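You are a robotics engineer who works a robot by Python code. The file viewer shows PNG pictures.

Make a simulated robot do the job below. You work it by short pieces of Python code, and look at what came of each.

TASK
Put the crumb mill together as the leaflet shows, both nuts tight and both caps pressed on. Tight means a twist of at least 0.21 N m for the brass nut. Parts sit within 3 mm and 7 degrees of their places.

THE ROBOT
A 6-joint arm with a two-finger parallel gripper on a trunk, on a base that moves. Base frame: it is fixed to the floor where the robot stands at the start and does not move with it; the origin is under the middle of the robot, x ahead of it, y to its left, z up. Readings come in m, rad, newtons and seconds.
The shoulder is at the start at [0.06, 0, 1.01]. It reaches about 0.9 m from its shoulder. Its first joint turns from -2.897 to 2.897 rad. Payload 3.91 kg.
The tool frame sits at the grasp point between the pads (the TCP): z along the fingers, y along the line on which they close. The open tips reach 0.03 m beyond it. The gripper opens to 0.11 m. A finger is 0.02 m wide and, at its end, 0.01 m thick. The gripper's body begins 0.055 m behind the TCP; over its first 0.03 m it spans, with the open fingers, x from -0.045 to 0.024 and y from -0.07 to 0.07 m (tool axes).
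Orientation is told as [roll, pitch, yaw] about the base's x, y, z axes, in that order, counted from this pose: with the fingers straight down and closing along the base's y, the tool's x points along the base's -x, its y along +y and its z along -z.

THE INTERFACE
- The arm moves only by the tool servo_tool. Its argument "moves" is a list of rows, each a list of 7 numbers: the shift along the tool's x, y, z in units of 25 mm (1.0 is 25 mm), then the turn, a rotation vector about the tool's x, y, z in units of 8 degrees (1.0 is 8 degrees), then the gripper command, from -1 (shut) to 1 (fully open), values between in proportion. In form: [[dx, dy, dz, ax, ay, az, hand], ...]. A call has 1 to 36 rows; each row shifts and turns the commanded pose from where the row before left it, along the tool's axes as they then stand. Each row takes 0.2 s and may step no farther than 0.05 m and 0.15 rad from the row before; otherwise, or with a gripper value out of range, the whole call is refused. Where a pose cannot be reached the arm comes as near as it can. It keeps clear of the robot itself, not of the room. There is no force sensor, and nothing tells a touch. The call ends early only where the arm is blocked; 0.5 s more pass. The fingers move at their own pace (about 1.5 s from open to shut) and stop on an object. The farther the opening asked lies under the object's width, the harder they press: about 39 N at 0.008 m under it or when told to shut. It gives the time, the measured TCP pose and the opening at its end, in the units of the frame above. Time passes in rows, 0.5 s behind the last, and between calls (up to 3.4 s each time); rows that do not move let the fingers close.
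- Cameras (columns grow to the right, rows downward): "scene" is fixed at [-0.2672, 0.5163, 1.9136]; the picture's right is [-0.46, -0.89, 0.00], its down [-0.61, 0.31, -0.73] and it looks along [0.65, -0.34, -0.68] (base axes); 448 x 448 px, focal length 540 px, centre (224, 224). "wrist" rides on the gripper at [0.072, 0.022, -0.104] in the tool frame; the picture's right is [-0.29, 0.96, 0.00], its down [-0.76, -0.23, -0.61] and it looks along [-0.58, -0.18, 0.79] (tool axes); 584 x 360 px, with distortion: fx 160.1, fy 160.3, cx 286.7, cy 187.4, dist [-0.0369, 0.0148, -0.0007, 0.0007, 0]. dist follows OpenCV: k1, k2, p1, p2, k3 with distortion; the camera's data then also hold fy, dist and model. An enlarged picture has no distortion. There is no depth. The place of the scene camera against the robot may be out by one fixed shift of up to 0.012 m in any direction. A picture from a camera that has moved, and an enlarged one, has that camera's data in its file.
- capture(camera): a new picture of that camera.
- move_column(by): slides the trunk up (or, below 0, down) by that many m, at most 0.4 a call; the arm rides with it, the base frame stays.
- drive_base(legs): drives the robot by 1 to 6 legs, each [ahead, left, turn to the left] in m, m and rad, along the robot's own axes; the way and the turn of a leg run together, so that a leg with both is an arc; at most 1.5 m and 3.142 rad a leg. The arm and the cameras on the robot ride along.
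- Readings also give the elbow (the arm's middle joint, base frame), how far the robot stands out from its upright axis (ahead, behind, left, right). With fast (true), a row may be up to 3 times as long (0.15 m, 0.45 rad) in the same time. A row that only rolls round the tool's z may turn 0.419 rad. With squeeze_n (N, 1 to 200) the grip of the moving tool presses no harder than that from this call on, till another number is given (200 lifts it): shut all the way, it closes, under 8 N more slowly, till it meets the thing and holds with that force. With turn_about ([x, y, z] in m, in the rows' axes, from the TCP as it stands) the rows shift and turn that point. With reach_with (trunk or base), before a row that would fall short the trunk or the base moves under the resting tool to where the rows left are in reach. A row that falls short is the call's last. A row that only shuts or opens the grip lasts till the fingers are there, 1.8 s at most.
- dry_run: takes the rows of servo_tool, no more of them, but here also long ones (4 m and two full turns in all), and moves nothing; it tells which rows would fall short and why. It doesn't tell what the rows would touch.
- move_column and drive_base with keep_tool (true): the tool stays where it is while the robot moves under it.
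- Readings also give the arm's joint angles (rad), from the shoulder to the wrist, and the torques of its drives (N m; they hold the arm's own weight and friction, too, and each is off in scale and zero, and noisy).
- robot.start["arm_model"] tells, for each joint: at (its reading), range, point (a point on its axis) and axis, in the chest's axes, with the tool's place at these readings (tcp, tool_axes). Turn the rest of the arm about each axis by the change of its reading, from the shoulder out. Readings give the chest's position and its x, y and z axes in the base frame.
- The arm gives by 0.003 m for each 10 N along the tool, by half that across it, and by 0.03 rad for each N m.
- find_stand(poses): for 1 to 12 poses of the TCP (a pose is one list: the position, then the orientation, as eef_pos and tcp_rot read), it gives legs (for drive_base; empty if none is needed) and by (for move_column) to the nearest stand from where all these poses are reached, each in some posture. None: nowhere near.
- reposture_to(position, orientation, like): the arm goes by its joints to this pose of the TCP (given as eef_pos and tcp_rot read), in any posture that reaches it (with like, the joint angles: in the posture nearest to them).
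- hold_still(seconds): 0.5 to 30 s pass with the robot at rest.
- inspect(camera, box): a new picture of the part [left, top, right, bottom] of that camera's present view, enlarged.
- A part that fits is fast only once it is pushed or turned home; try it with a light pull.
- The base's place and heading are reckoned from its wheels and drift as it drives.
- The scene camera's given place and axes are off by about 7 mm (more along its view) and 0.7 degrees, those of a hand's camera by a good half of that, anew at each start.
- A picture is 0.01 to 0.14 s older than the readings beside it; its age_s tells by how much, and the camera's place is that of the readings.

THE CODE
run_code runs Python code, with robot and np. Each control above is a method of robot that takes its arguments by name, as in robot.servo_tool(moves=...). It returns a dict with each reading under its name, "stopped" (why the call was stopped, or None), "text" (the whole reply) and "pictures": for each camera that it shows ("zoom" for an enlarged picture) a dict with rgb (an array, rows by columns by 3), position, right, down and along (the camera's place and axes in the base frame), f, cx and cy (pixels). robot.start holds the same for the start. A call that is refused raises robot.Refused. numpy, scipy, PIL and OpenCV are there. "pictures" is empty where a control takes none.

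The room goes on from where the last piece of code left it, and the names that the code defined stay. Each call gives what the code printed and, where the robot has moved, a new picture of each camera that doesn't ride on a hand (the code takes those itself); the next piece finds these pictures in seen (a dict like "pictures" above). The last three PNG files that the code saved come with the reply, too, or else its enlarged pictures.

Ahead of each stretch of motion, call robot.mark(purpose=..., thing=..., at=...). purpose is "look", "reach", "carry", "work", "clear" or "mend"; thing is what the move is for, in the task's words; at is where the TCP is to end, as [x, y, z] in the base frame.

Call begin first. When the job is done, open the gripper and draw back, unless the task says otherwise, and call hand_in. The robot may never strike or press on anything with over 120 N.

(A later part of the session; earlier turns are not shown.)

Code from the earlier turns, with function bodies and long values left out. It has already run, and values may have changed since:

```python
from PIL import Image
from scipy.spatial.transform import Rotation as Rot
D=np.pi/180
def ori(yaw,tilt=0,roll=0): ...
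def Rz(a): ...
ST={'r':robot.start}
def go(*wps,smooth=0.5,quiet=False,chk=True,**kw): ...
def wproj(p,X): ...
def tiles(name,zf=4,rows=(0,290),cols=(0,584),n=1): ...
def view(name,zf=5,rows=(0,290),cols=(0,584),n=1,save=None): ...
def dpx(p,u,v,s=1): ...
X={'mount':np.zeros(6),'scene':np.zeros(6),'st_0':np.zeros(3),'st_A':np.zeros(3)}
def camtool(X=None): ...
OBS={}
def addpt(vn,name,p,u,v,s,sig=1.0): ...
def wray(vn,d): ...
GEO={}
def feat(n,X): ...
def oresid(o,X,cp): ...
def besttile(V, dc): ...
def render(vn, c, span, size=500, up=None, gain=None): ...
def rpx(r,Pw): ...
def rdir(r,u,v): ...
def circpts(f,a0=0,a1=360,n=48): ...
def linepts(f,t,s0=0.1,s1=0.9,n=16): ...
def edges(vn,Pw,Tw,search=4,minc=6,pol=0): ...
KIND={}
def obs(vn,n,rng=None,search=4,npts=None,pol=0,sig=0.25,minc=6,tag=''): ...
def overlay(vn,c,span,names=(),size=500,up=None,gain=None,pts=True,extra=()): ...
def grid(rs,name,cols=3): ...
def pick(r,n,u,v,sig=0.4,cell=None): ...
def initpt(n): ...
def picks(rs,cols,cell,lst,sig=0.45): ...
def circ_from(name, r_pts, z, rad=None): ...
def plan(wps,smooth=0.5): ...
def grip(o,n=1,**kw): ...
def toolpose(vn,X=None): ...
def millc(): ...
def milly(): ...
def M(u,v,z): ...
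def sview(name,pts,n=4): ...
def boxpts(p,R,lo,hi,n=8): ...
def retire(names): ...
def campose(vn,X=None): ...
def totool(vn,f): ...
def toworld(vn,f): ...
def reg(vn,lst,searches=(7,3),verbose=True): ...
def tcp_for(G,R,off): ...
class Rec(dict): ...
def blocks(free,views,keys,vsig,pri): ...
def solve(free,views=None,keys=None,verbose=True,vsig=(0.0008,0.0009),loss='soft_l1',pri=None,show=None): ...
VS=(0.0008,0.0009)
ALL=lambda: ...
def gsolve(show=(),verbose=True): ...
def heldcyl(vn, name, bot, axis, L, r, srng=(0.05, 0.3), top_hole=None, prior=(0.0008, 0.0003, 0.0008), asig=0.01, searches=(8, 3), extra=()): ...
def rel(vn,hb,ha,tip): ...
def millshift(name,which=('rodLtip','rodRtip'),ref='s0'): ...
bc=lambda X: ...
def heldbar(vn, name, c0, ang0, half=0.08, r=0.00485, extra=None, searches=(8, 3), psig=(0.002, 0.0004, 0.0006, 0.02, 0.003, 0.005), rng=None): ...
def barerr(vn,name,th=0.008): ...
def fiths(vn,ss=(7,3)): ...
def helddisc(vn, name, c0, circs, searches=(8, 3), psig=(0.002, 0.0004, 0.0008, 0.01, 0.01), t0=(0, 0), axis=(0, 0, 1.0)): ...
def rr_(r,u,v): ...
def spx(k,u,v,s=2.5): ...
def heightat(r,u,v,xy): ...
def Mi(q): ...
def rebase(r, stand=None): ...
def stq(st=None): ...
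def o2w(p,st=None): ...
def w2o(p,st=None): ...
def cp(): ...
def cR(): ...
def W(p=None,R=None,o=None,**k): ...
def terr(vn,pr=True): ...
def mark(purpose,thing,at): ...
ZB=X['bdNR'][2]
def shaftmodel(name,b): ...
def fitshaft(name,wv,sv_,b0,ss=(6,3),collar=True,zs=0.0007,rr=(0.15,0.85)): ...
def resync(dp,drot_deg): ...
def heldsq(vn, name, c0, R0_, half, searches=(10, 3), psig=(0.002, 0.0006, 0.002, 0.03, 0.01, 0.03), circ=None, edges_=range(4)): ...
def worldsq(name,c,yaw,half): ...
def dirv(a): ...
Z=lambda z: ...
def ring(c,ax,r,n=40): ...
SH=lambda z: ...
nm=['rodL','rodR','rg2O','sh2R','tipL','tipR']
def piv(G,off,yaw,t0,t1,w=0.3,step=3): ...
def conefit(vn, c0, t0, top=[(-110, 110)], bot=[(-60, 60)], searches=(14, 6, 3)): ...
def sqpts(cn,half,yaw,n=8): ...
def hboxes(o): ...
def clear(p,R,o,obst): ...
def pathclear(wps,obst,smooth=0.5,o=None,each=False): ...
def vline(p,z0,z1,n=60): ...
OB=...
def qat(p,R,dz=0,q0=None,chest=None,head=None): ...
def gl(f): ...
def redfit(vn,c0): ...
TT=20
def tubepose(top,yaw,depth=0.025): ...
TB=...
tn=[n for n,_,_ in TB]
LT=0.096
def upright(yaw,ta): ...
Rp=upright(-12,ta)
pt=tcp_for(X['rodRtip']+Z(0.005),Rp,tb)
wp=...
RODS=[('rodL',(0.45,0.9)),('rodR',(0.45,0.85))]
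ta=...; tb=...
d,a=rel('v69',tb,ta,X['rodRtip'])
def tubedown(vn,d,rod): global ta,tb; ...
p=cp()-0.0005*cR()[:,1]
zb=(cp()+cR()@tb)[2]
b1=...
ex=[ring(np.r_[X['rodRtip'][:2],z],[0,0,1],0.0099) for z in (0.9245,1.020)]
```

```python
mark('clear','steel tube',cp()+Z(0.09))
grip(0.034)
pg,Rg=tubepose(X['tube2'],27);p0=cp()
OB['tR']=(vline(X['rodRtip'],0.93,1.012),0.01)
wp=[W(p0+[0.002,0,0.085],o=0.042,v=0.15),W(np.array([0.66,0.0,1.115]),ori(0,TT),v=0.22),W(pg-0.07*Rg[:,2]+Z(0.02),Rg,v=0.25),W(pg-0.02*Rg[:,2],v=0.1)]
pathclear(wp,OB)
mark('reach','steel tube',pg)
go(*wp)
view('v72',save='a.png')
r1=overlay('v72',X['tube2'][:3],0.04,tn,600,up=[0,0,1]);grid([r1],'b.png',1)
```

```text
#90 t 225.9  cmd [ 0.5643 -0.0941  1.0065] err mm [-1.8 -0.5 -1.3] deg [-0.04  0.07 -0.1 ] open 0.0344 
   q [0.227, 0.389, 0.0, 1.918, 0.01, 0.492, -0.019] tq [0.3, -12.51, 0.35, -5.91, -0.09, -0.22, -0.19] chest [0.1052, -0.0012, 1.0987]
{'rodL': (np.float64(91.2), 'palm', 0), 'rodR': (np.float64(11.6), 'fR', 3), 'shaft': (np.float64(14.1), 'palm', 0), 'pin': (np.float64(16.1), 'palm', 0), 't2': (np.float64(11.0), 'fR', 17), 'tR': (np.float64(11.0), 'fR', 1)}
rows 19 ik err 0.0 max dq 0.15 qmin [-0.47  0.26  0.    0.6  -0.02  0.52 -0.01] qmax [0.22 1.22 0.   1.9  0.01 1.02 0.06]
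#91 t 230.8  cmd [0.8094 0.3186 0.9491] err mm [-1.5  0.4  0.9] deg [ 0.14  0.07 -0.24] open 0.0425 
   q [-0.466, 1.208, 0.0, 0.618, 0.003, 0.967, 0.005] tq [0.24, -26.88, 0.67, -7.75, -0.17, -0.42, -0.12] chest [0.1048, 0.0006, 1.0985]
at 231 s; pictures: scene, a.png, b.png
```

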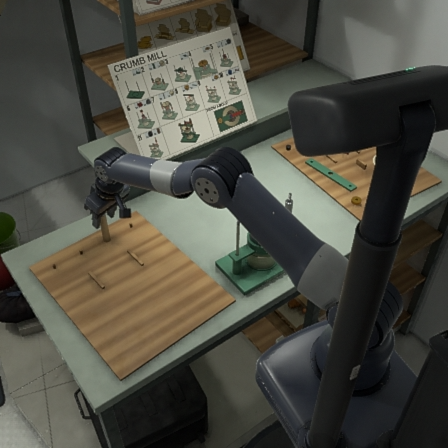

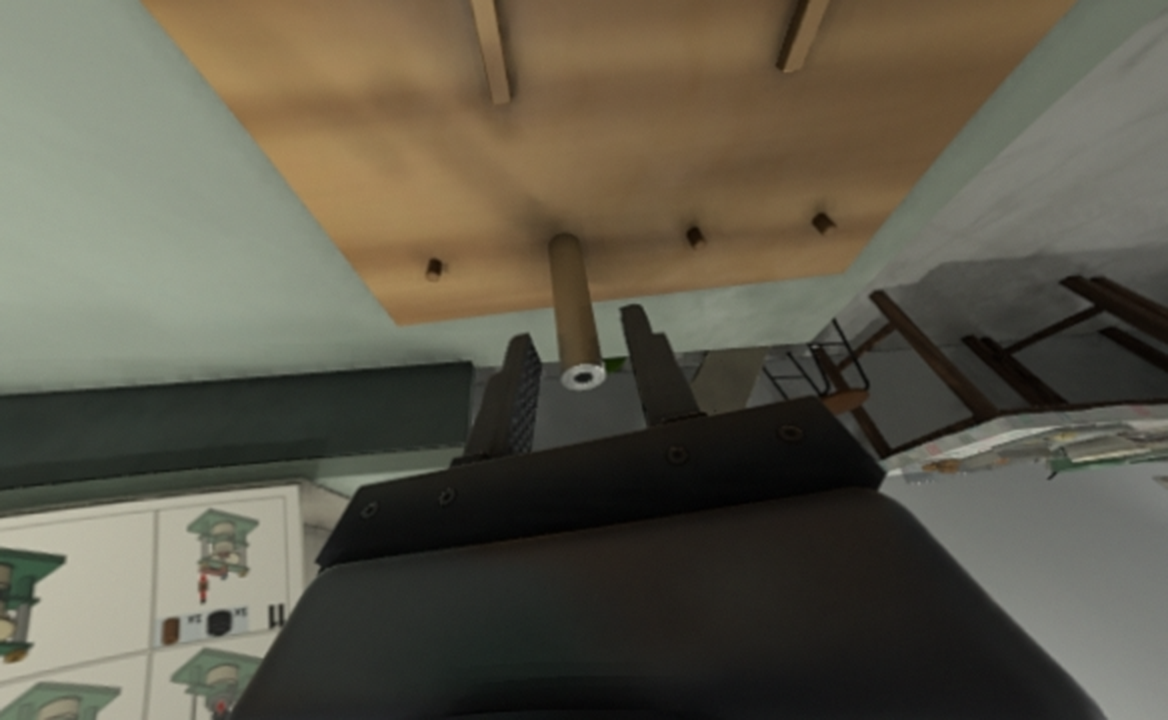

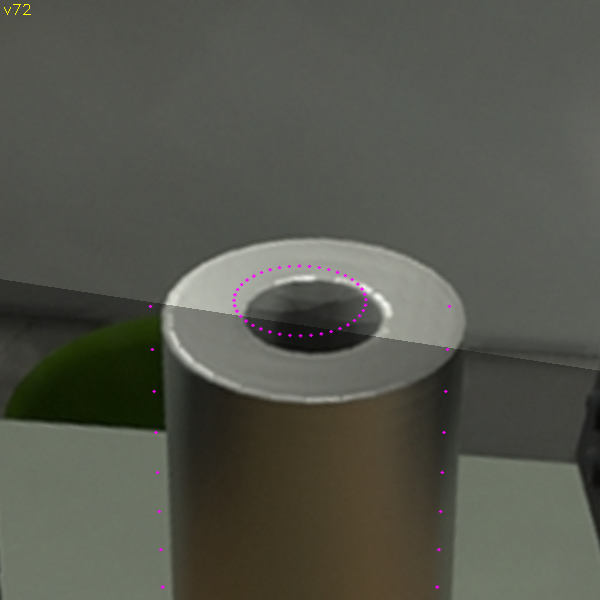

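```python
z=robot.inspect(camera='wrist',box=[70,245,160,335])['pictures']['zoom'];Image.fromarray(z['rgb'][::-1,::-1]).resize((1000,int(1000*z['rgb'].shape[0]/z['rgb'].shape[1])),Image.BICUBIC).save('c.png')
def seed(vn,name,dvec):
    X['vw_'+vn]=np.zeros(6);OBS[(vn,'seed')]=(vn,'pt',name,np.array(dvec)[None],0.001)
    solve(['vw_'+vn],views=[vn],pri={},vsig=VS,verbose=False);del OBS[(vn,'seed')]
seed('v72','tube2',rdir(r1,314,316))
reg('v72',[TB[1],TB[3]],searches=(3,3));print(totool('v72',X['tube2'][:3]-Z(0.025)))
e=terr('v72',False)
go(W(pg-e*[0.8,0.8,0.5],o=0.034,v=0.06),smooth=0.3)
grip(0.012,squeeze_n=25)
mark('carry','steel tube',tubepose(X['rodLtip']-Z(0.025),10)[0])
go(W(cp()+Z(0.04),v=0.08),smooth=0.3)
view('v73');campose('hv73')
r1=overlay('hv73',tb+ta*LT,0.04,['HtuS'],600,up=ta,gain=1.5)
grid([r1,overlay('hv73',tb,0.04,['HtuS','HtuB'],600,up=ta,gain=1.8)],'b.png',2)
```

```text
vw_v72 [ 1.63  1.54  0.03 -1.84 -0.29  0.11] +- [0.33 0.17 0.23 0.94 0.82 0.78]
cost 13.4 n 61 bad: {}
vw_v72 [ 1.61  1.52  0.05 -1.73 -0.28  0.11] +- [0.33 0.18 0.23 0.96 0.82 0.78]
cost 13.4 n 60 bad: {}
v72 tool [0.808  0.3287 0.9493] -cmd mm [-0.72  0.39  0.25] deg [ 0.18  0.11 -0.24]
[-0.0004 -0.0007  0.0324]
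rows 4 ik err 0.0 max dq 0.02 qmin [-0.46  1.22  0.    0.56  0.    0.97 -0.  ] qmax [-0.46  1.27  0.    0.6   0.    0.97 -0.  ]
#92 t 232.0  cmd [0.8161 0.3213 0.9302] err mm [-3.9 -0.2 -0.1] deg [0.09 0.3  0.13] open 0.0339 
   q [-0.464, 1.257, 0.0, 0.576, 0.005, 0.962, -0.005] tq [0.13, -27.18, 0.75, -7.62, -0.2, -0.43, -0.15] chest [0.1048, 0.0006, 1.0985]
#93 t 233.2  cmd [0.8161 0.3213 0.9302] err mm [-2.6 -0.8  0. ] deg [-0.15  0.31 -0.01] open 0.0192 
   q [-0.466, 1.262, 0.0, 0.565, 0.002, 0.97, -0.002] tq [-0.08, -26.22, 0.44, -7.42, -0.14, -0.31, -0.13] chest [0.1047, 0.0005, 1.0985]
rows 4 ik err 0.0 max dq 0.03 qmin [-0.46  1.22  0.    0.53  0.    0.98 -0.  ] qmax [-0.46  1.26  0.    0.55  0.    1.04 -0.  ]
#94 t 234.5  cmd [0.8161 0.3213 0.9702] err mm [-1.4 -0.3  0.5] deg [-0.11  0.46  0.03] open 0.0192 
   q [-0.466, 1.213, 0.0, 0.539, 0.003, 1.045, -0.002] tq [0.24, -26.95, 0.32, -7.93, -0.16, -0.48, -0.05] chest [0.1048, 0.0006, 1.0985]
at 234 s; pictures: scene, c.png, b.png
```

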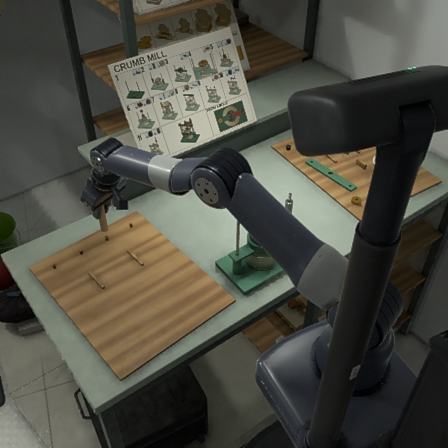

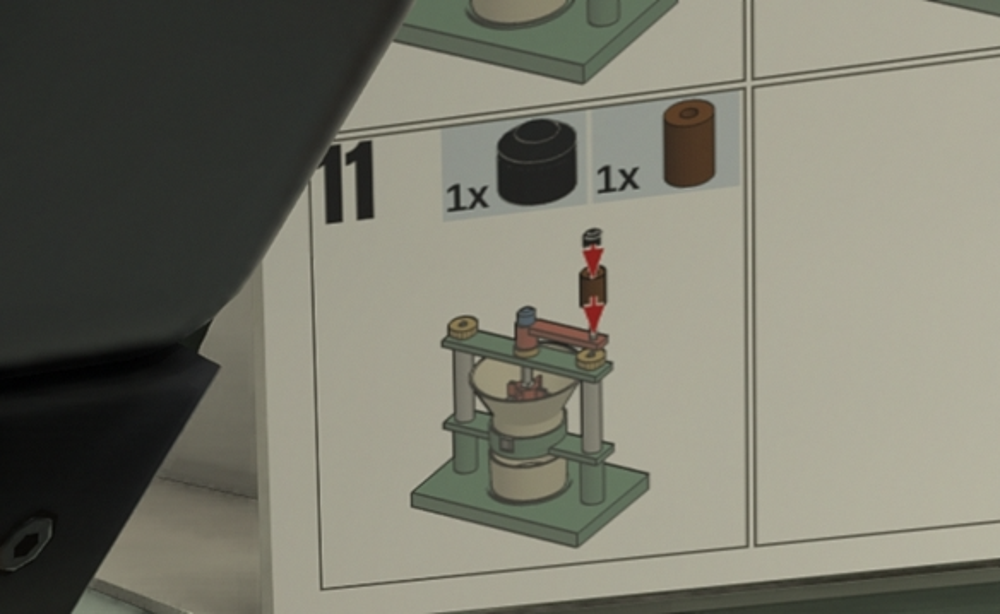

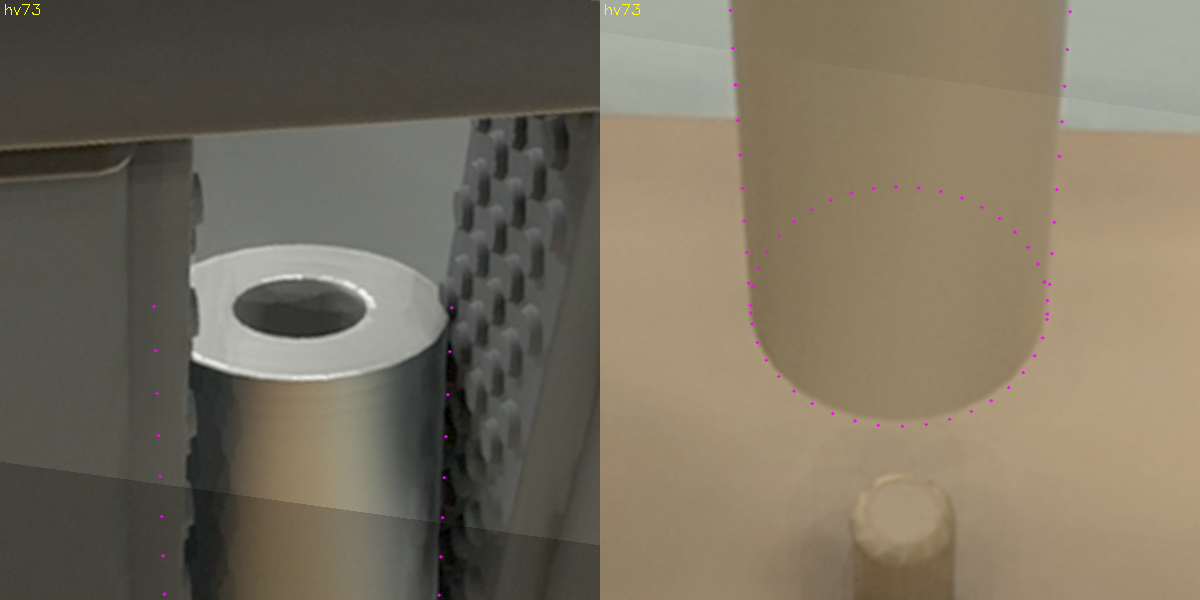

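```python
tb,ta=heldcyl('v73','Htu',tb+[-0.0003,0,0.0008],ta,LT,0.0099,srng=[(0.05,0.45)],top_hole=0.0044,extra=[('B',(-60,60))],searches=(4,3),prior=(0.0008,0.0003,0.0008))
Rp=upright(10,ta);pt=tcp_for(X['rodLtip']+Z(0.005),Rp,tb);p0=cp()
wp=[W(np.array([0.76,0.28,1.07]),ori(24,TT),v=0.22),W(np.array([0.62,0.14,1.15]),ori(14,TT),v=0.24),W(pt+Z(0.014),Rp,v=0.16),W(pt,v=0.05)]
del OB['t2'];pathclear(wp,OB);go(*wp)
view('v74',save='a.png')
reg('v74',[('rodL',(0.45,0.85)),('rodR',(0.88,0.97)),('tipR',None,dict(npts=14,sig=0.5)),('rg2O',(120,240),dict(sig=0.5))],searches=(9,4,3))
tb,ta=heldcyl('v74','Htu',tb,ta,LT,0.0099,srng=[(0.05,0.45)],top_hole=0.0044,extra=[('B',(-60,60))],searches=(3,3),prior=(0.0004,0.0003,0.0003))
d,a=rel('v74',tb,ta,X['rodLtip'])
sview('s74',[X['rodLtip']])
ex=[ring(toworld('v74',tb),[0,0,1],0.0099)]
grid([overlay('v74',X['rodLtip'],0.05,nm,600,up=[0,0,1],gain=1.3,extra=ex),overlay('v74',X['rodRtip'],0.05,nm,600,up=[0,0,1],gain=1.3),overlay('s74',X['rodLtip'],0.05,nm,600,up=[0,0,1],gain=1.3,extra=ex)],'b.png',3)
```

```text
Htu [23.6   0.06 78.28 -4.76 -0.52] +- [0.08 0.05 0.27 3.44 1.06]
cost 2.1 n 69 bad: {}
{'rodL': (np.float64(54.5), 'fL', 14), 'rodR': (np.float64(151.1), 'fR', 14), 'shaft': (np.float64(68.5), 'fR', 14), 'pin': (np.float64(66.2), 'fR', 14), 'tR': (np.float64(158.9), 'fR', 14)}
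rows 15 ik err 0.0 max dq 0.15 qmin [-0.46  0.09  0.    0.57 -0.02  0.9  -0.  ] qmax [-0.17  1.19  0.    1.81  0.    1.03  0.07]
#95 t 238.3  cmd [0.5395 0.0628 1.1322] err mm [-2.3 -0.9  0. ] deg [ 0.1  -0.08 -0.1 ] open 0.0192 
   q [-0.175, 0.091, 0.0, 1.813, -0.002, 0.899, 0.009] tq [0.54, -8.66, 0.45, -7.58, -0.19, -0.43, -0.16] chest [0.1047, -0.0013, 1.0988]
vw_v74 [  1.03   3.54   4.8    1.48  -3.33 -25.47] +- [0.63 0.37 0.38 1.06 2.17 2.17]
cost 112.7 n 81 bad: {('v74', 'rodR'): 2.2, ('v74', 'tipR'): 2.2, ('v74', 'rg2O'): 2.4, 'vw_v74': 9.1}
v74 tool [0.5396 0.0696 1.1373] -cmd mm [-1.98 -0.04  5.11] deg [ 0.09 -0.18 -1.61]
Htu [23.68  0.05 78.23  0.75  0.71] +- [0.08 0.05 0.21 2.78 0.97]
cost 4.4 n 69 bad: {}
Htu [23.68  0.05 78.24  0.75  0.74] +- [0.08 0.05 0.21 2.78 0.96]
cost 4.3 n 69 bad: {}
bottom-tip mm [-1.78 -0.04 10.13] axis tilt deg [-0.15 -0.04]
at 238 s; pictures: scene, a.png, b.png
```

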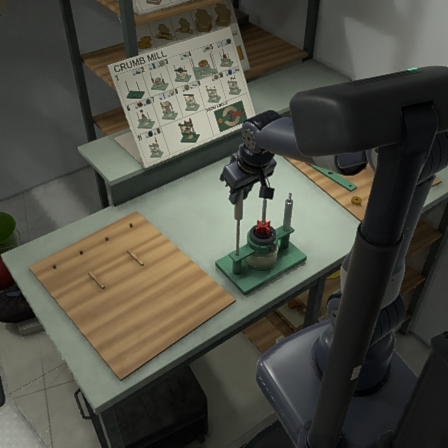

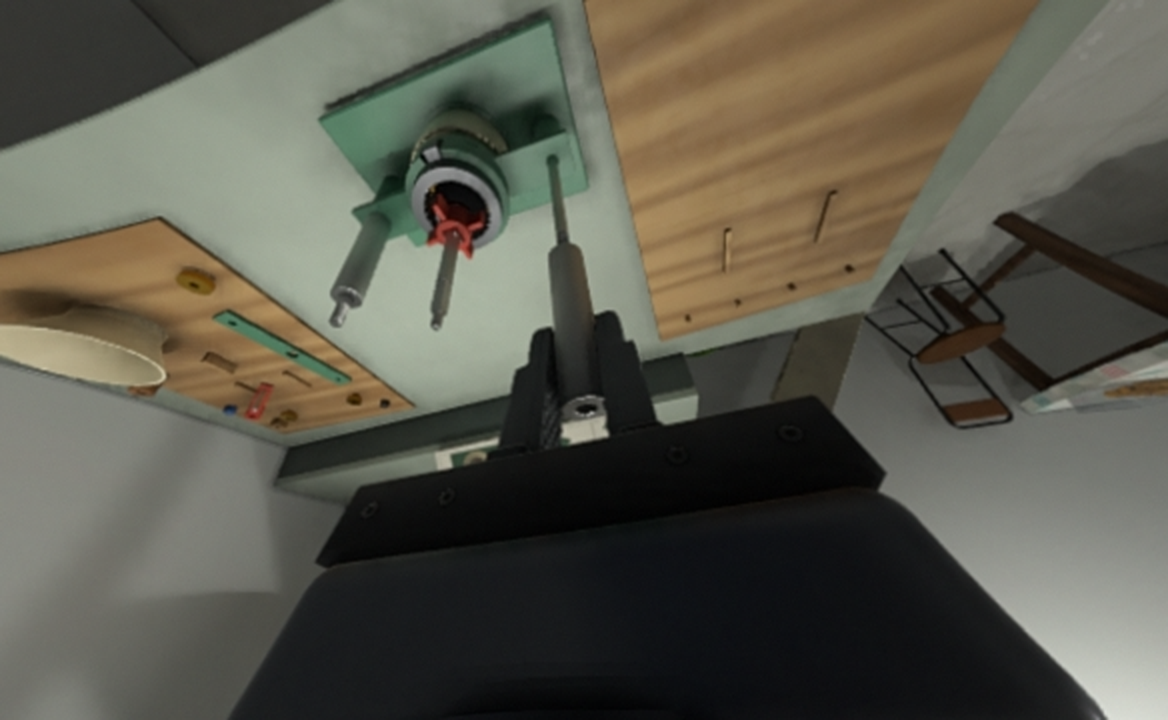

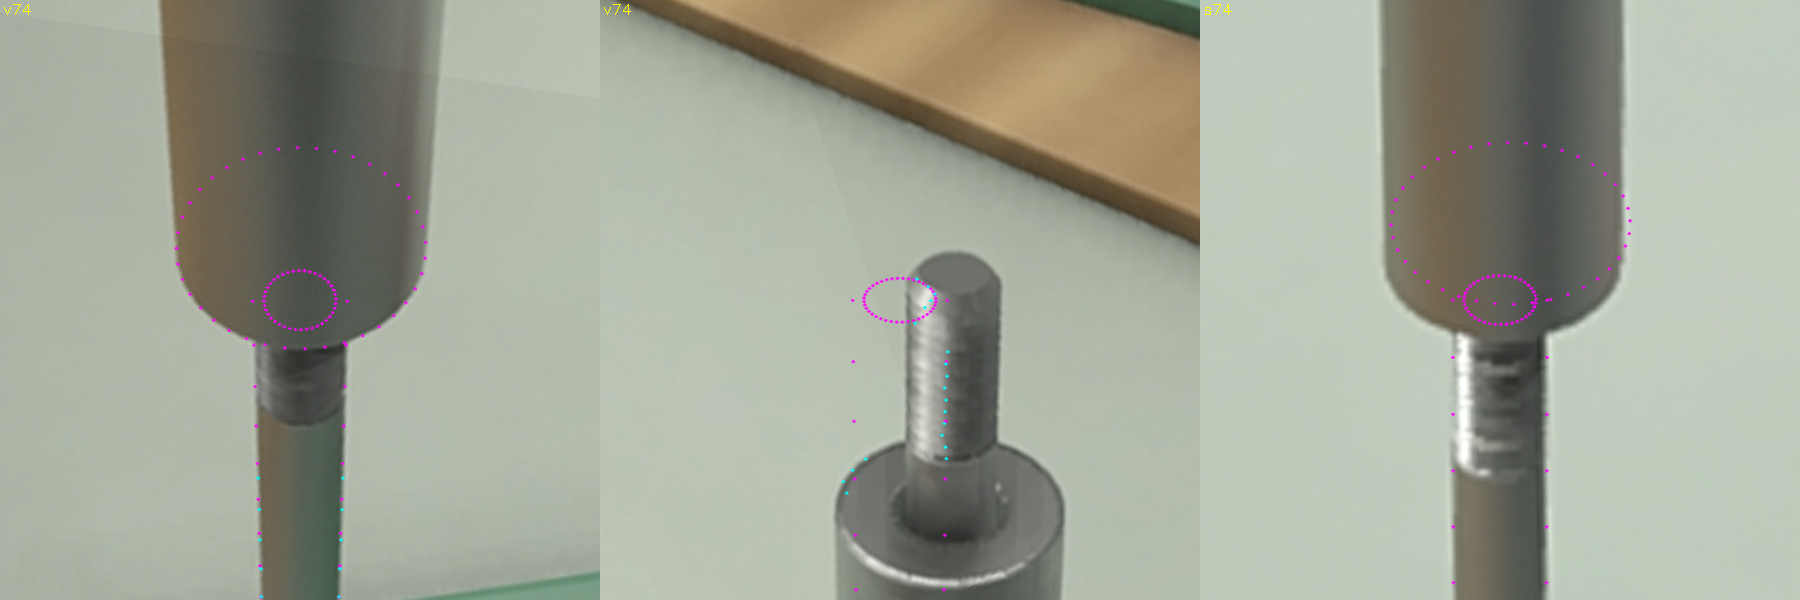

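```python
r1=overlay('v74',X['rodRtip'],0.05,nm,600,up=[0,0,1]);dv=rdir(r1,354,273)
for k in [k for k in OBS if k[0]=='v74']: del OBS[k]
seed('v74','rodRtip',dv);pick(overlay('v74',X['rodRtip'],0.05),'rodRtip',0,0) if 0 else None
OBS[('v74','rodRtip')]=('v74','pt','rodRtip',dv[None],0.0006)
reg('v74',[('rodL',(0.45,0.85)),('rg2O',(120,240),dict(sig=0.5))],searches=(5,3))
d,a=rel('v74',tb,ta,X['rodLtip'])
ex=[ring(toworld('v74',tb),[0,0,1],0.0099)]
grid([overlay('v74',X['rodLtip'],0.05,nm,600,up=[0,0,1],gain=1.3,extra=ex),overlay('v74',SH(0.96),0.1,nm,600,up=[0,0,1],gain=1.3),overlay('s74',X['rodLtip'],0.05,nm,600,up=[0,0,1],gain=1.3,extra=ex)],'b.png',3)
```

```text
vw_v74 [ 2.54  0.9   0.01  0.68 -0.88  0.26] +- [0.28 0.22 0.25 0.88 1.04 0.79]
cost 6.7 n 78 bad: {}
v74 tool [0.5411 0.0696 1.1323] -cmd mm [-0.48 -0.04  0.07] deg [ 0.05 -0.04 -0.14]
bottom-tip mm [-0.5  -0.01  5.09] axis tilt deg [-0.01  0.  ]
at 238 s; pictures: b.png
```

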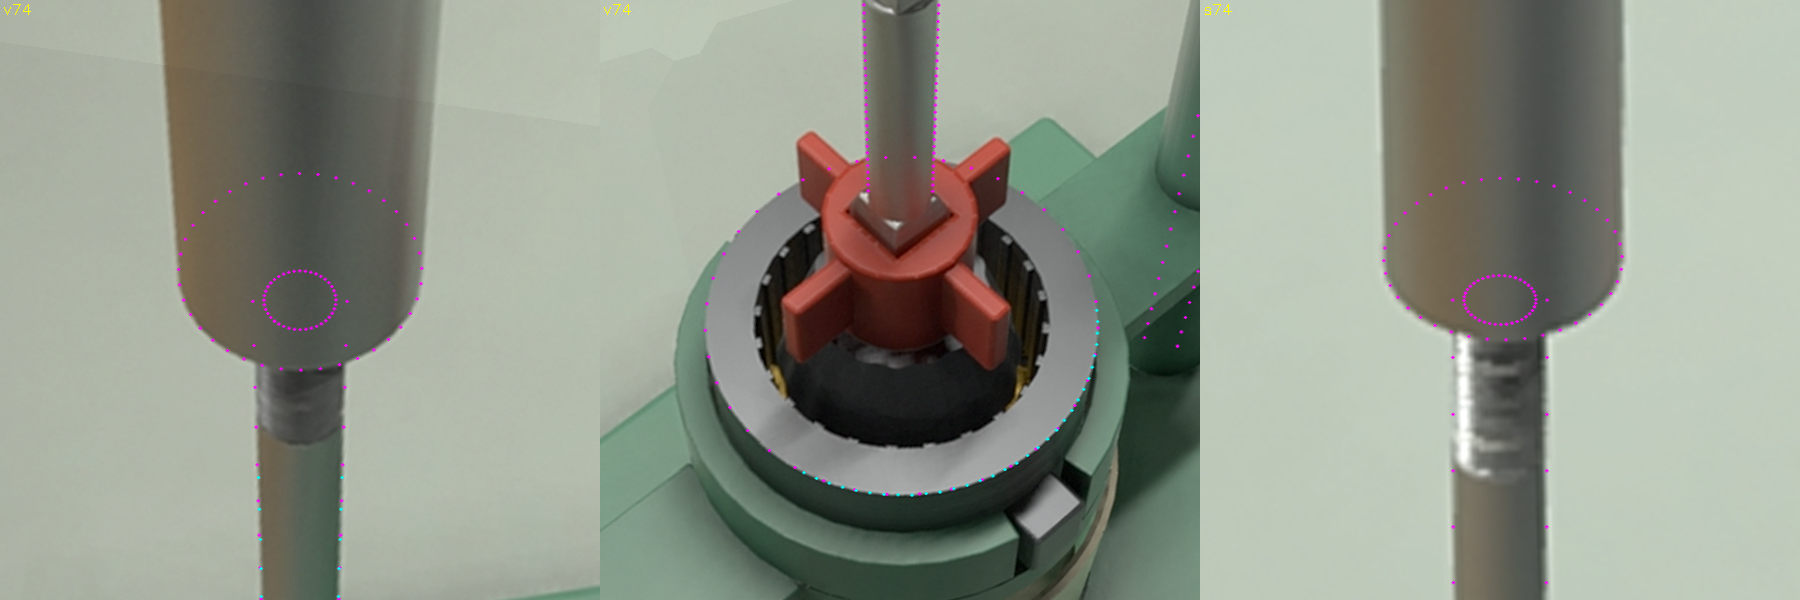

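```python
b1,a1=tubedown('v75',d*[0.7,1,1],'L')
if np.linalg.norm(b1-tb)<0.001:
    p=cp();zb=(cp()+cR()@tb)[2]
    go(W(p+Z(0.931-zb),v=0.08),W(p+Z(0.9256-zb),v=0.025),smooth=0.3)
    view('v76',save='a.png');sview('s76',[X['rodLtip'],X['rodLtip']-Z(0.1)])
    b1,a1=heldcyl('v76','Htu',tb,ta,LT,0.0099,srng=[(0.05,0.45)],top_hole=None,extra=[('B',(-60,60))],searches=(4,3),prior=(0.001,0.0005,0.002));print('slip',(b1-tb)*1000)
    ex=[ring(np.r_[X['rodLtip'][:2],z],[0,0,1],0.0099) for z in (0.9245,1.020)]
    grid([overlay('hv76',tb+ta*LT,0.05,['HtuS','HtuT','HtuB'],600,up=ta,gain=1.5),overlay('hv76',tb,0.04,['HtuS','HtuT','HtuB'],600,up=ta,gain=1.4),overlay('s76',X['rodLtip']-Z(0.07),0.12,nm,600,up=[0,0,1],gain=1.3,extra=ex)],'b.png',3)
```

```text
rows 6 ik err 0.0 max dq 0.01 qmin [-0.18  0.1   0.    1.81 -0.    0.85  0.01] qmax [-0.18  0.12  0.    1.84 -0.    0.9   0.01]
#96 t 239.8  cmd [0.5398 0.0628 1.1171] err mm [-1.  -0.3 -0.9] deg [ 0.1  -0.08 -0.1 ] open 0.0192 
   q [-0.176, 0.112, 0.0, 1.843, -0.002, 0.846, 0.01] tq [0.31, -8.72, 0.29, -7.65, -0.12, -0.41, -0.13] chest [0.1047, -0.0013, 1.0988]
Htu [23.68  0.05 78.19 -0.69  0.13] +- [0.09 0.05 0.29 3.57 1.04]
cost 2.7 n 66 bad: {}
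slip mm [-0.    0.   -0.05] axis [ 0.04  0.01 -0.01]
rows 10 ik err 0.0 max dq 0.05 qmin [-0.18  0.12  0.    1.85 -0.    0.48  0.01] qmax [-0.18  0.33  0.    2.   -0.    0.84  0.01]
#97 t 242.1  cmd [0.5398 0.0628 1.0073] err mm [-1.1 -0.8  0.3] deg [ 0.1  -0.08 -0.1 ] open 0.0192 
   q [-0.175, 0.325, 0.0, 2.005, -0.002, 0.471, 0.009] tq [0.53, -11.03, 0.37, -5.78, -0.18, -0.32, -0.13] chest [0.1048, -0.0013, 1.0988]
Htu [23.7   0.06 78.36  0.79 -1.42] +- [0.18 0.1  0.66 8.99 2.9 ]
cost 3.2 n 46 bad: {}
slip [0.0196 0.0159 0.1228]
at 242 s; pictures: scene, a.png, b.png
```

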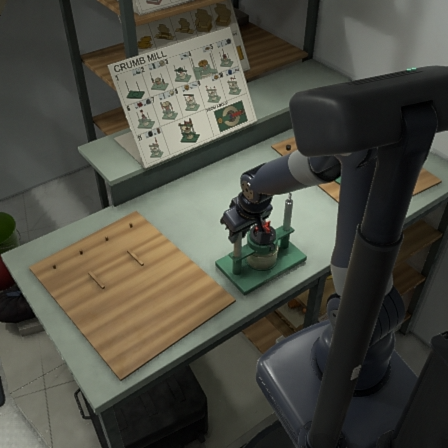

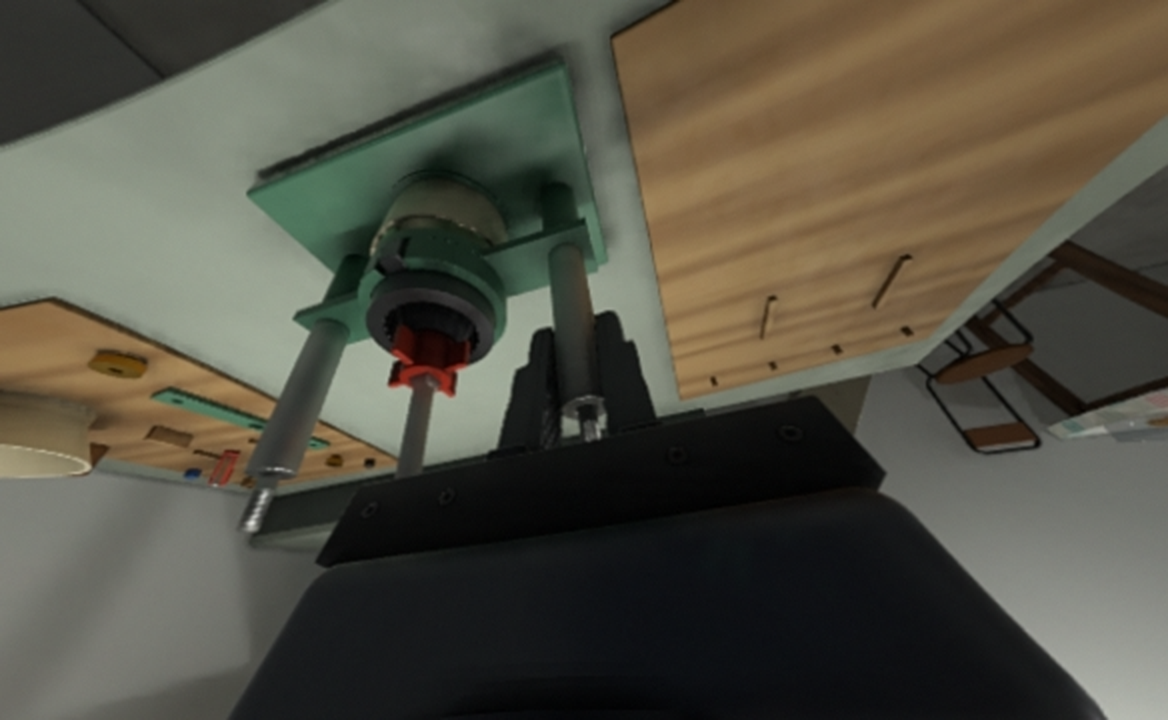

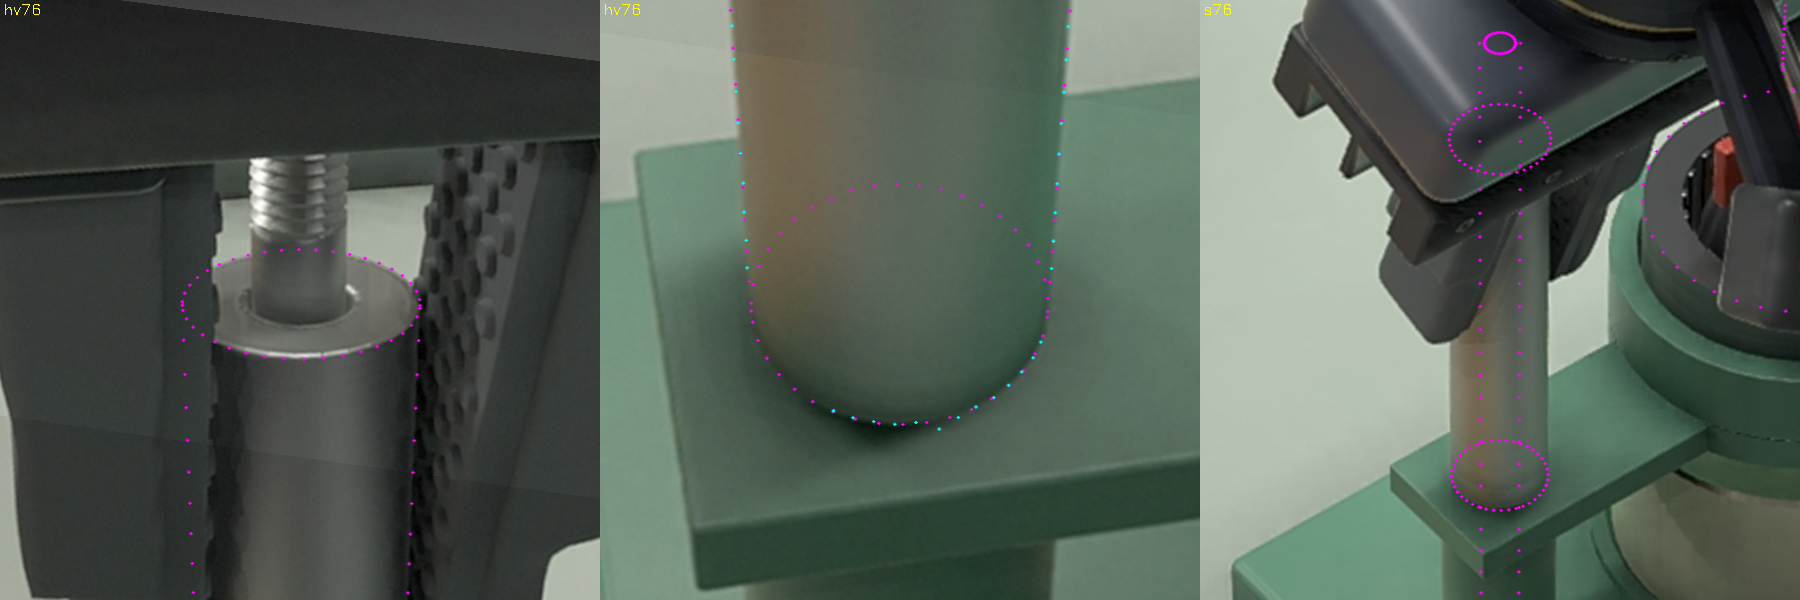

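```python
hc=np.array([0.68,-0.53,0.885])
rs=[overlay(v,hc,0.2,[],600,up=[0,0,1],gain=1.3) for v in ['v69','v71','v64','v36','v37','s0']]
grid(rs,'b.png',3)
```

```text
at 242 s; pictures: b.png
```

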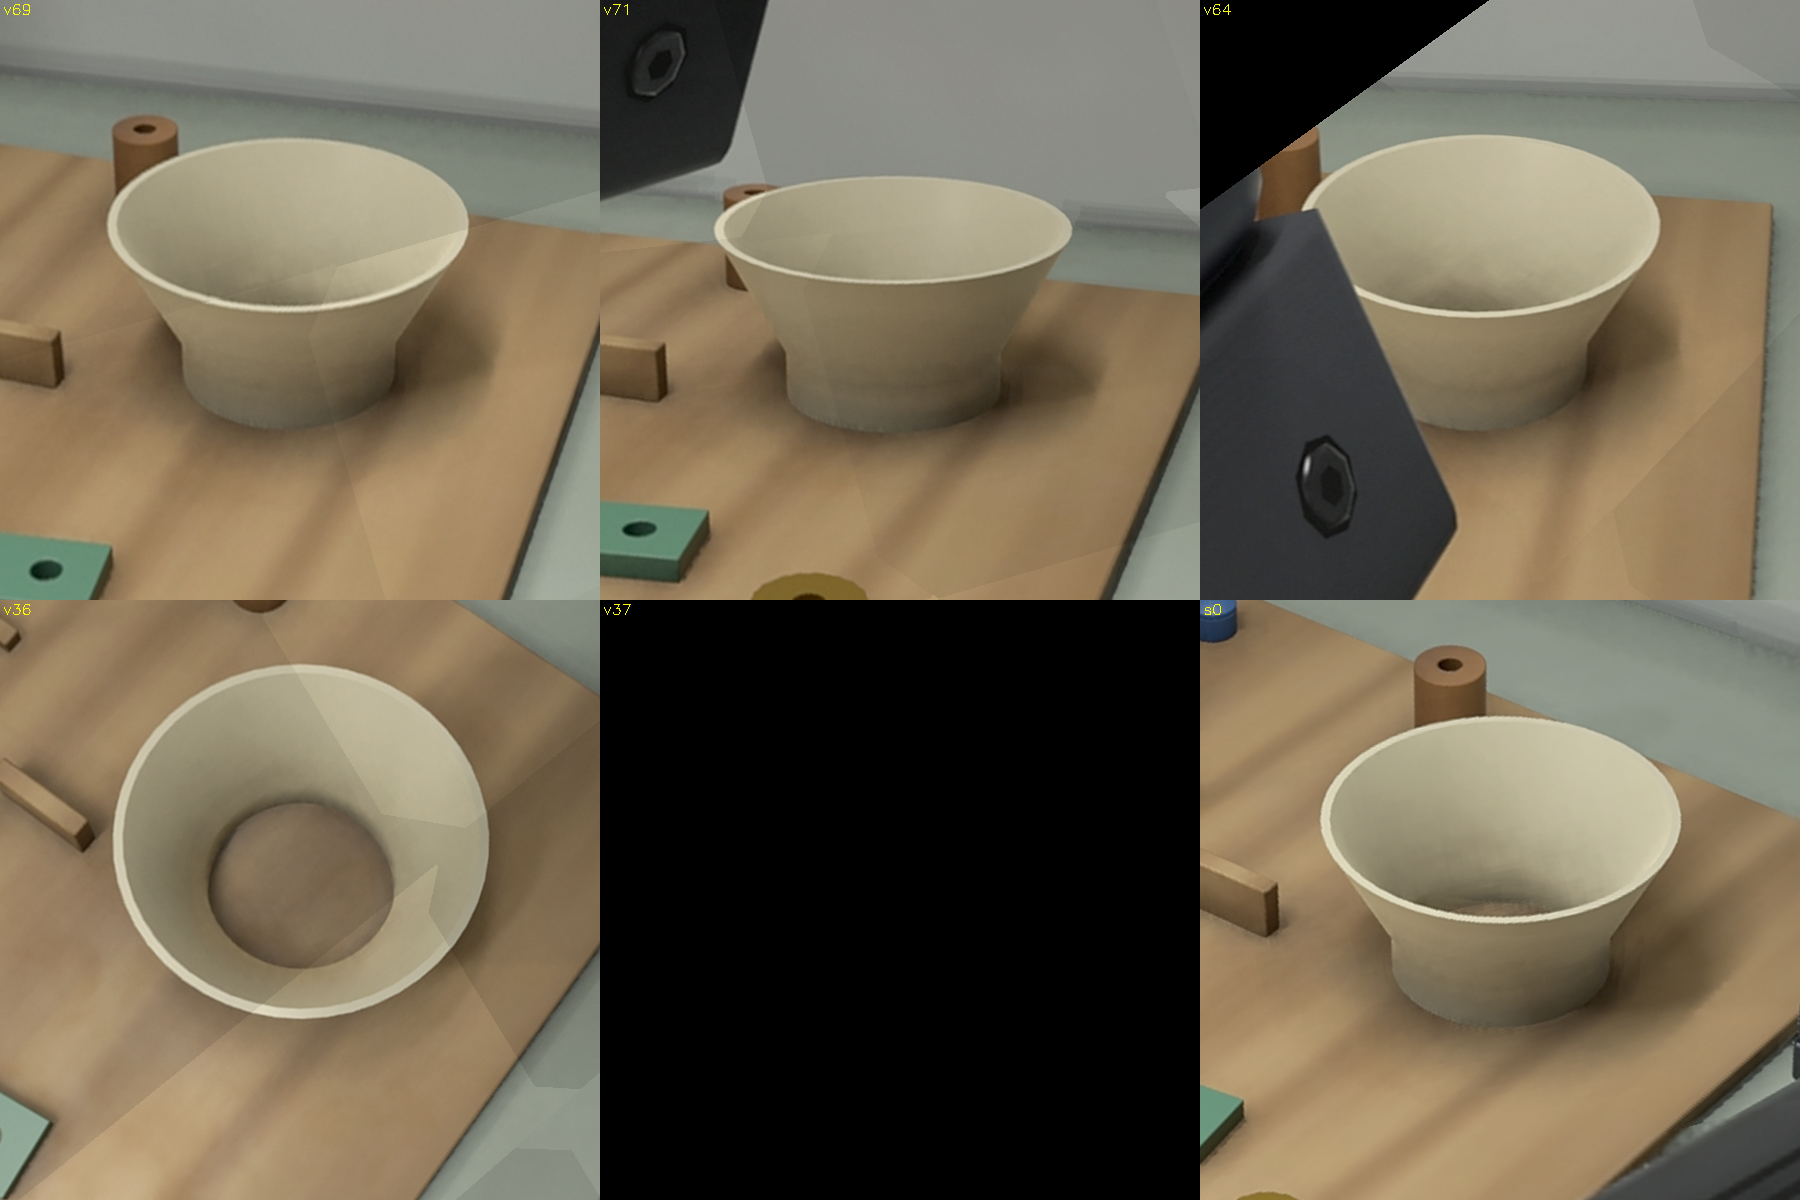

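```python
X['hop']=np.array([0.681,-0.531,0.909]);X['hopd']=np.array([0.058,0.055,0.0365,0.034,0.018])
for n,fn in {'hopO':lambda X:np.r_[X['hop'],X['hopd'][0]],'hopI':lambda X:np.r_[X['hop'],X['hopd'][1]],'hopF':lambda X:np.r_[X['hop'][:2],ZB,X['hopd'][2]],'hopG':lambda X:np.r_[X['hop'][:2],ZB,X['hopd'][3]]}.items(): KIND[n]='circ';GEO[n]=fn
def cpick(r,n,pts,sig=1.0):
    d=np.array([rdir(r,u%600,v%600) for u,v in pts]);OBS[(r['vn'],n)]=(r['vn'],'circ',n,d,sig/r['f'])
cpick(rs[0],'hopO',[(108,225),(290,138),(468,225),(290,313)]);cpick(rs[3],'hopO',[(113,840),(301,664),(489,840),(301,1019)]);cpick(rs[5],'hopO',[(1321,820),(1501,716),(1681,820),(1501,923)])
cpick(rs[0],'hopF',[(183,378),(290,428),(395,378)]);cpick(rs[5],'hopF',[(1392,965),(1501,1026),(1610,965)]);cpick(rs[3],'hopG',[(209,885),(301,802),(394,885)]);cpick(rs[3],'hopI',[(123,840),(301,673),(479,840),(301,1009)])
solve(['hop','hopd'],pri={})
for vn in ['v69','v36','s0','v64']:
    obs(vn,'hopO',None if vn!='v64' else (150,330),search=3,npts=30,sig=0.4)
obs('v36','hopI',None,search=3,npts=30,sig=0.4)
solve(['hop','hopd'],pri={})
hn=['hopO','hopI','hopF','hopG']
ex=[ring(np.r_[X['hop'][:2],ZB+0.016],[0,0,1],X['hopd'][2])]
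rs=[overlay(v,X['hop']-Z(0.03),0.14,hn,850,up=[0,0,1],gain=1.3,extra=ex) for v in ['v69','v71','v36','s0']]
grid(rs,'b.png',2)
```

```text
hop [ 689.86 -541.32  908.27] +- [0.18 0.21 0.36]
hopd [60.05 56.88 36.89 33.95 18.  ] +- [  0.15   0.22   0.24   0.28 300.  ]
cost 11.2 n 25 bad: {('v69', 'hopF'): 2.3, ('s0', 'hopF'): 1.7}
hop [ 689.85 -541.14  908.45] +- [0.08 0.1  0.13]
hopd [59.95 56.87 36.85 33.97 18.  ] +- [  0.06   0.09   0.26   0.29 300.  ]
cost 15.1 n 151 bad: {('v69', 'hopF'): 2.4, ('s0', 'hopF'): 1.8}
at 242 s; pictures: b.png
```

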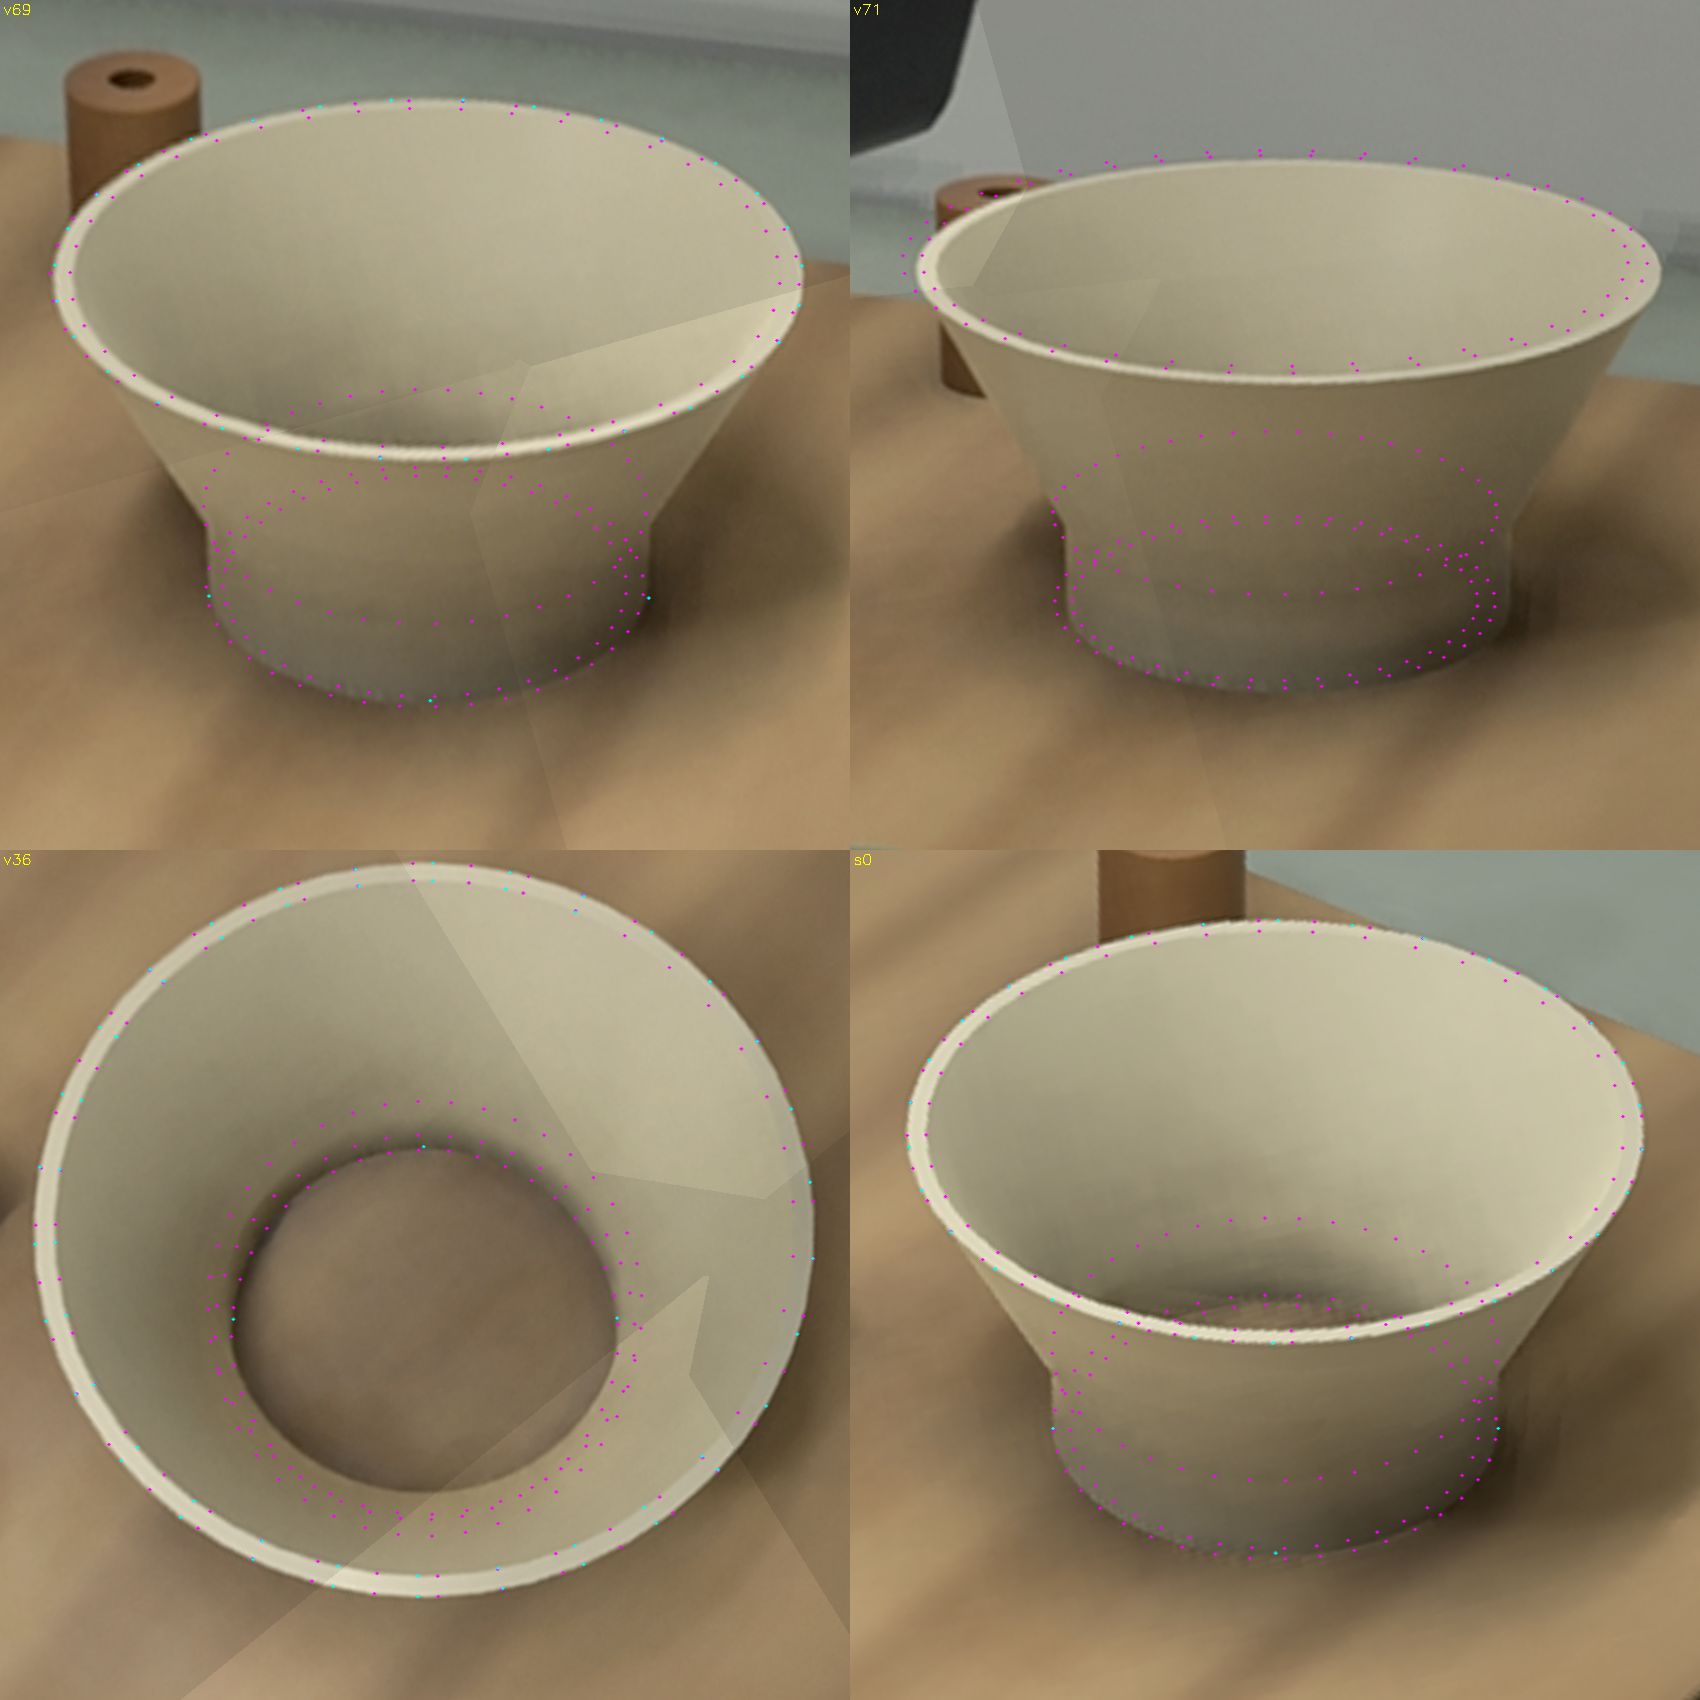

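```python
r=ST['r'];print(r['robot x, y, heading'],r['stands out'],r['chest position'])
bD=w2o(M(-0.402,-0.37,0));print(bD)
chD=np.r_[bD[:2],1.099]
SL=27.6
def hoppose(c,yaw,s=0.0):
    R=ori(yaw,0,-SL);return np.array(c[:3])+0.058*dirv(yaw+90)+s*R[:,2],R
V=lambda p,yaw:(np.array(p),ori(yaw))
poses={'hop':hoppose(X['hop'],-10),'hopover':hoppose(np.r_[X['hs'][:2],1.145],68),'hopseat':hoppose(np.r_[X['hs'][:2],1.002],68),'bar':V(X['barC']+Z(0.022),104),'barover':V(np.r_[X['hs'][:2],1.115],99),'bush':V(X['bush']+Z(0.015),10),'nutF':V(X['nutF']+Z(0.016),-10),'black':V([0.965,-0.34,0.88],10),'rodL':V(X['rodLtip']+Z(0.02),60),'pintop':V(X['rodRtip']+Z(0.13),45)}
for k,(p,R) in poses.items(): print(k,*qat(p,R,chest=chD,head=0,q0=[0,0.7,0,1.4,0,1.0,0]))
```

```text
[0.1016, -0.0019, -0.009] [0.459, 0.296, 0.296, 0.296] [0.1048, -0.0013, 1.0988]
[ 0.2135 -0.4421  0.    ]
hop [-0.1   0.83  1.63 -0.59  0.93  0.7 ] 0.0
hopover [-1.29  0.6   1.15 -0.48  1.46  0.18] 0.0
hopseat [-1.29  0.77  1.34 -0.53  1.15  0.36] 0.0
bar [-0.1   0.95  1.37  0.    0.82 -1.71] 0.0
barover [-0.99  0.62  1.14  0.    1.38 -0.73] 0.0
bush [-0.08  1.3   0.62  0.    1.23 -0.08] 0.0
nutF [0.16 1.43 0.34 0.   1.37 0.02] 0.0
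black [-0.13  1.5   0.19  0.    1.45 -0.03] 0.0
rodL [-1.08  0.83  0.94  0.    1.37  0.04] 0.0
pintop [-0.87  0.43  1.24  0.    1.47  0.09] 0.0
at 242 s; pictures: none, as the robot has not moved
```

```python
mark('clear','steel tube',cp()+Z(0.13))
grip(0.034)
p0=cp();OB['tL']=(vline(X['rodLtip'],0.93,1.012),0.01)
wp=[W(p0+Z(0.085),v=0.15),W(p0+[0.015,-0.01,0.135],ori(2,6,-10),v=0.15)]
pathclear(wp,OB);go(*wp)
pg,Rg=hoppose(X['hop'],-10)
mark('reach','hopper',pg)
x,y,h=ST['r']['robot x, y, heading'];leg=Rz(-h)@(bD-[x,y,0]);print(leg)
r=robot.drive_base(legs=[[float(leg[0]),float(leg[1]),0.0]]);print(r['stopped']);rebase(r,'D')
view('v77',save='a.png')
```

```text
#98 t 242.7  cmd [0.5398 0.0628 1.0073] err mm [-1.  -0.8  0.8] deg [ 0.1  -0.08 -0.1 ] open 0.0341 
   q [-0.175, 0.325, 0.0, 2.005, -0.003, 0.475, 0.01] tq [0.83, -11.27, 0.66, -4.89, -0.12, -0.28, -0.2] chest [0.1048, -0.0013, 1.0989]
{'rodL': (np.float64(12.5), 'fL', 3), 'rodR': (np.float64(103.3), 'palm', 0), 'shaft': (np.float64(19.7), 'palm', 0), 'pin': (np.float64(20.6), 'palm', 0), 'tR': (np.float64(107.9), 'palm', 0), 'tL': (np.float64(6.9), 'fLu', 0)}
rows 9 ik err 0.0 max dq 0.14 qmin [-0.24  0.17  0.    1.58 -0.2   0.5   0.01] qmax [-0.18  0.32  0.    1.99 -0.    1.25  0.28]
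#99 t 245.0  cmd [0.5547 0.0526 1.1423] err mm [-1.2  0.5  0.8] deg [-0.25 -0.02 -0.19] open 0.0341 
   q [-0.244, 0.248, 0.0, 1.585, -0.206, 1.25, 0.288] tq [0.1, -11.28, 0.42, -7.06, -0.55, 0.1, -0.05] chest [0.1048, -0.0013, 1.0988]
[ 0.1159 -0.4391  0.    ]
None
#100 t 247.8  cmd [ 0.6679 -0.3863  1.1432] err mm [-0.3 -0.9 -2.2] deg [-0.25 -0.02 -0.17] open 0.0341 
   q [-0.244, 0.248, 0.0, 1.587, -0.206, 1.25, 0.286] tq [-0.06, -11.64, 0.68, -7.35, -0.57, 0.02, -0.12] chest [0.2179, -0.4392, 1.0997]
[0.221, -0.4414, -0.008] [-0.539, 0.051]
at 248 s; pictures: scene, a.png
```

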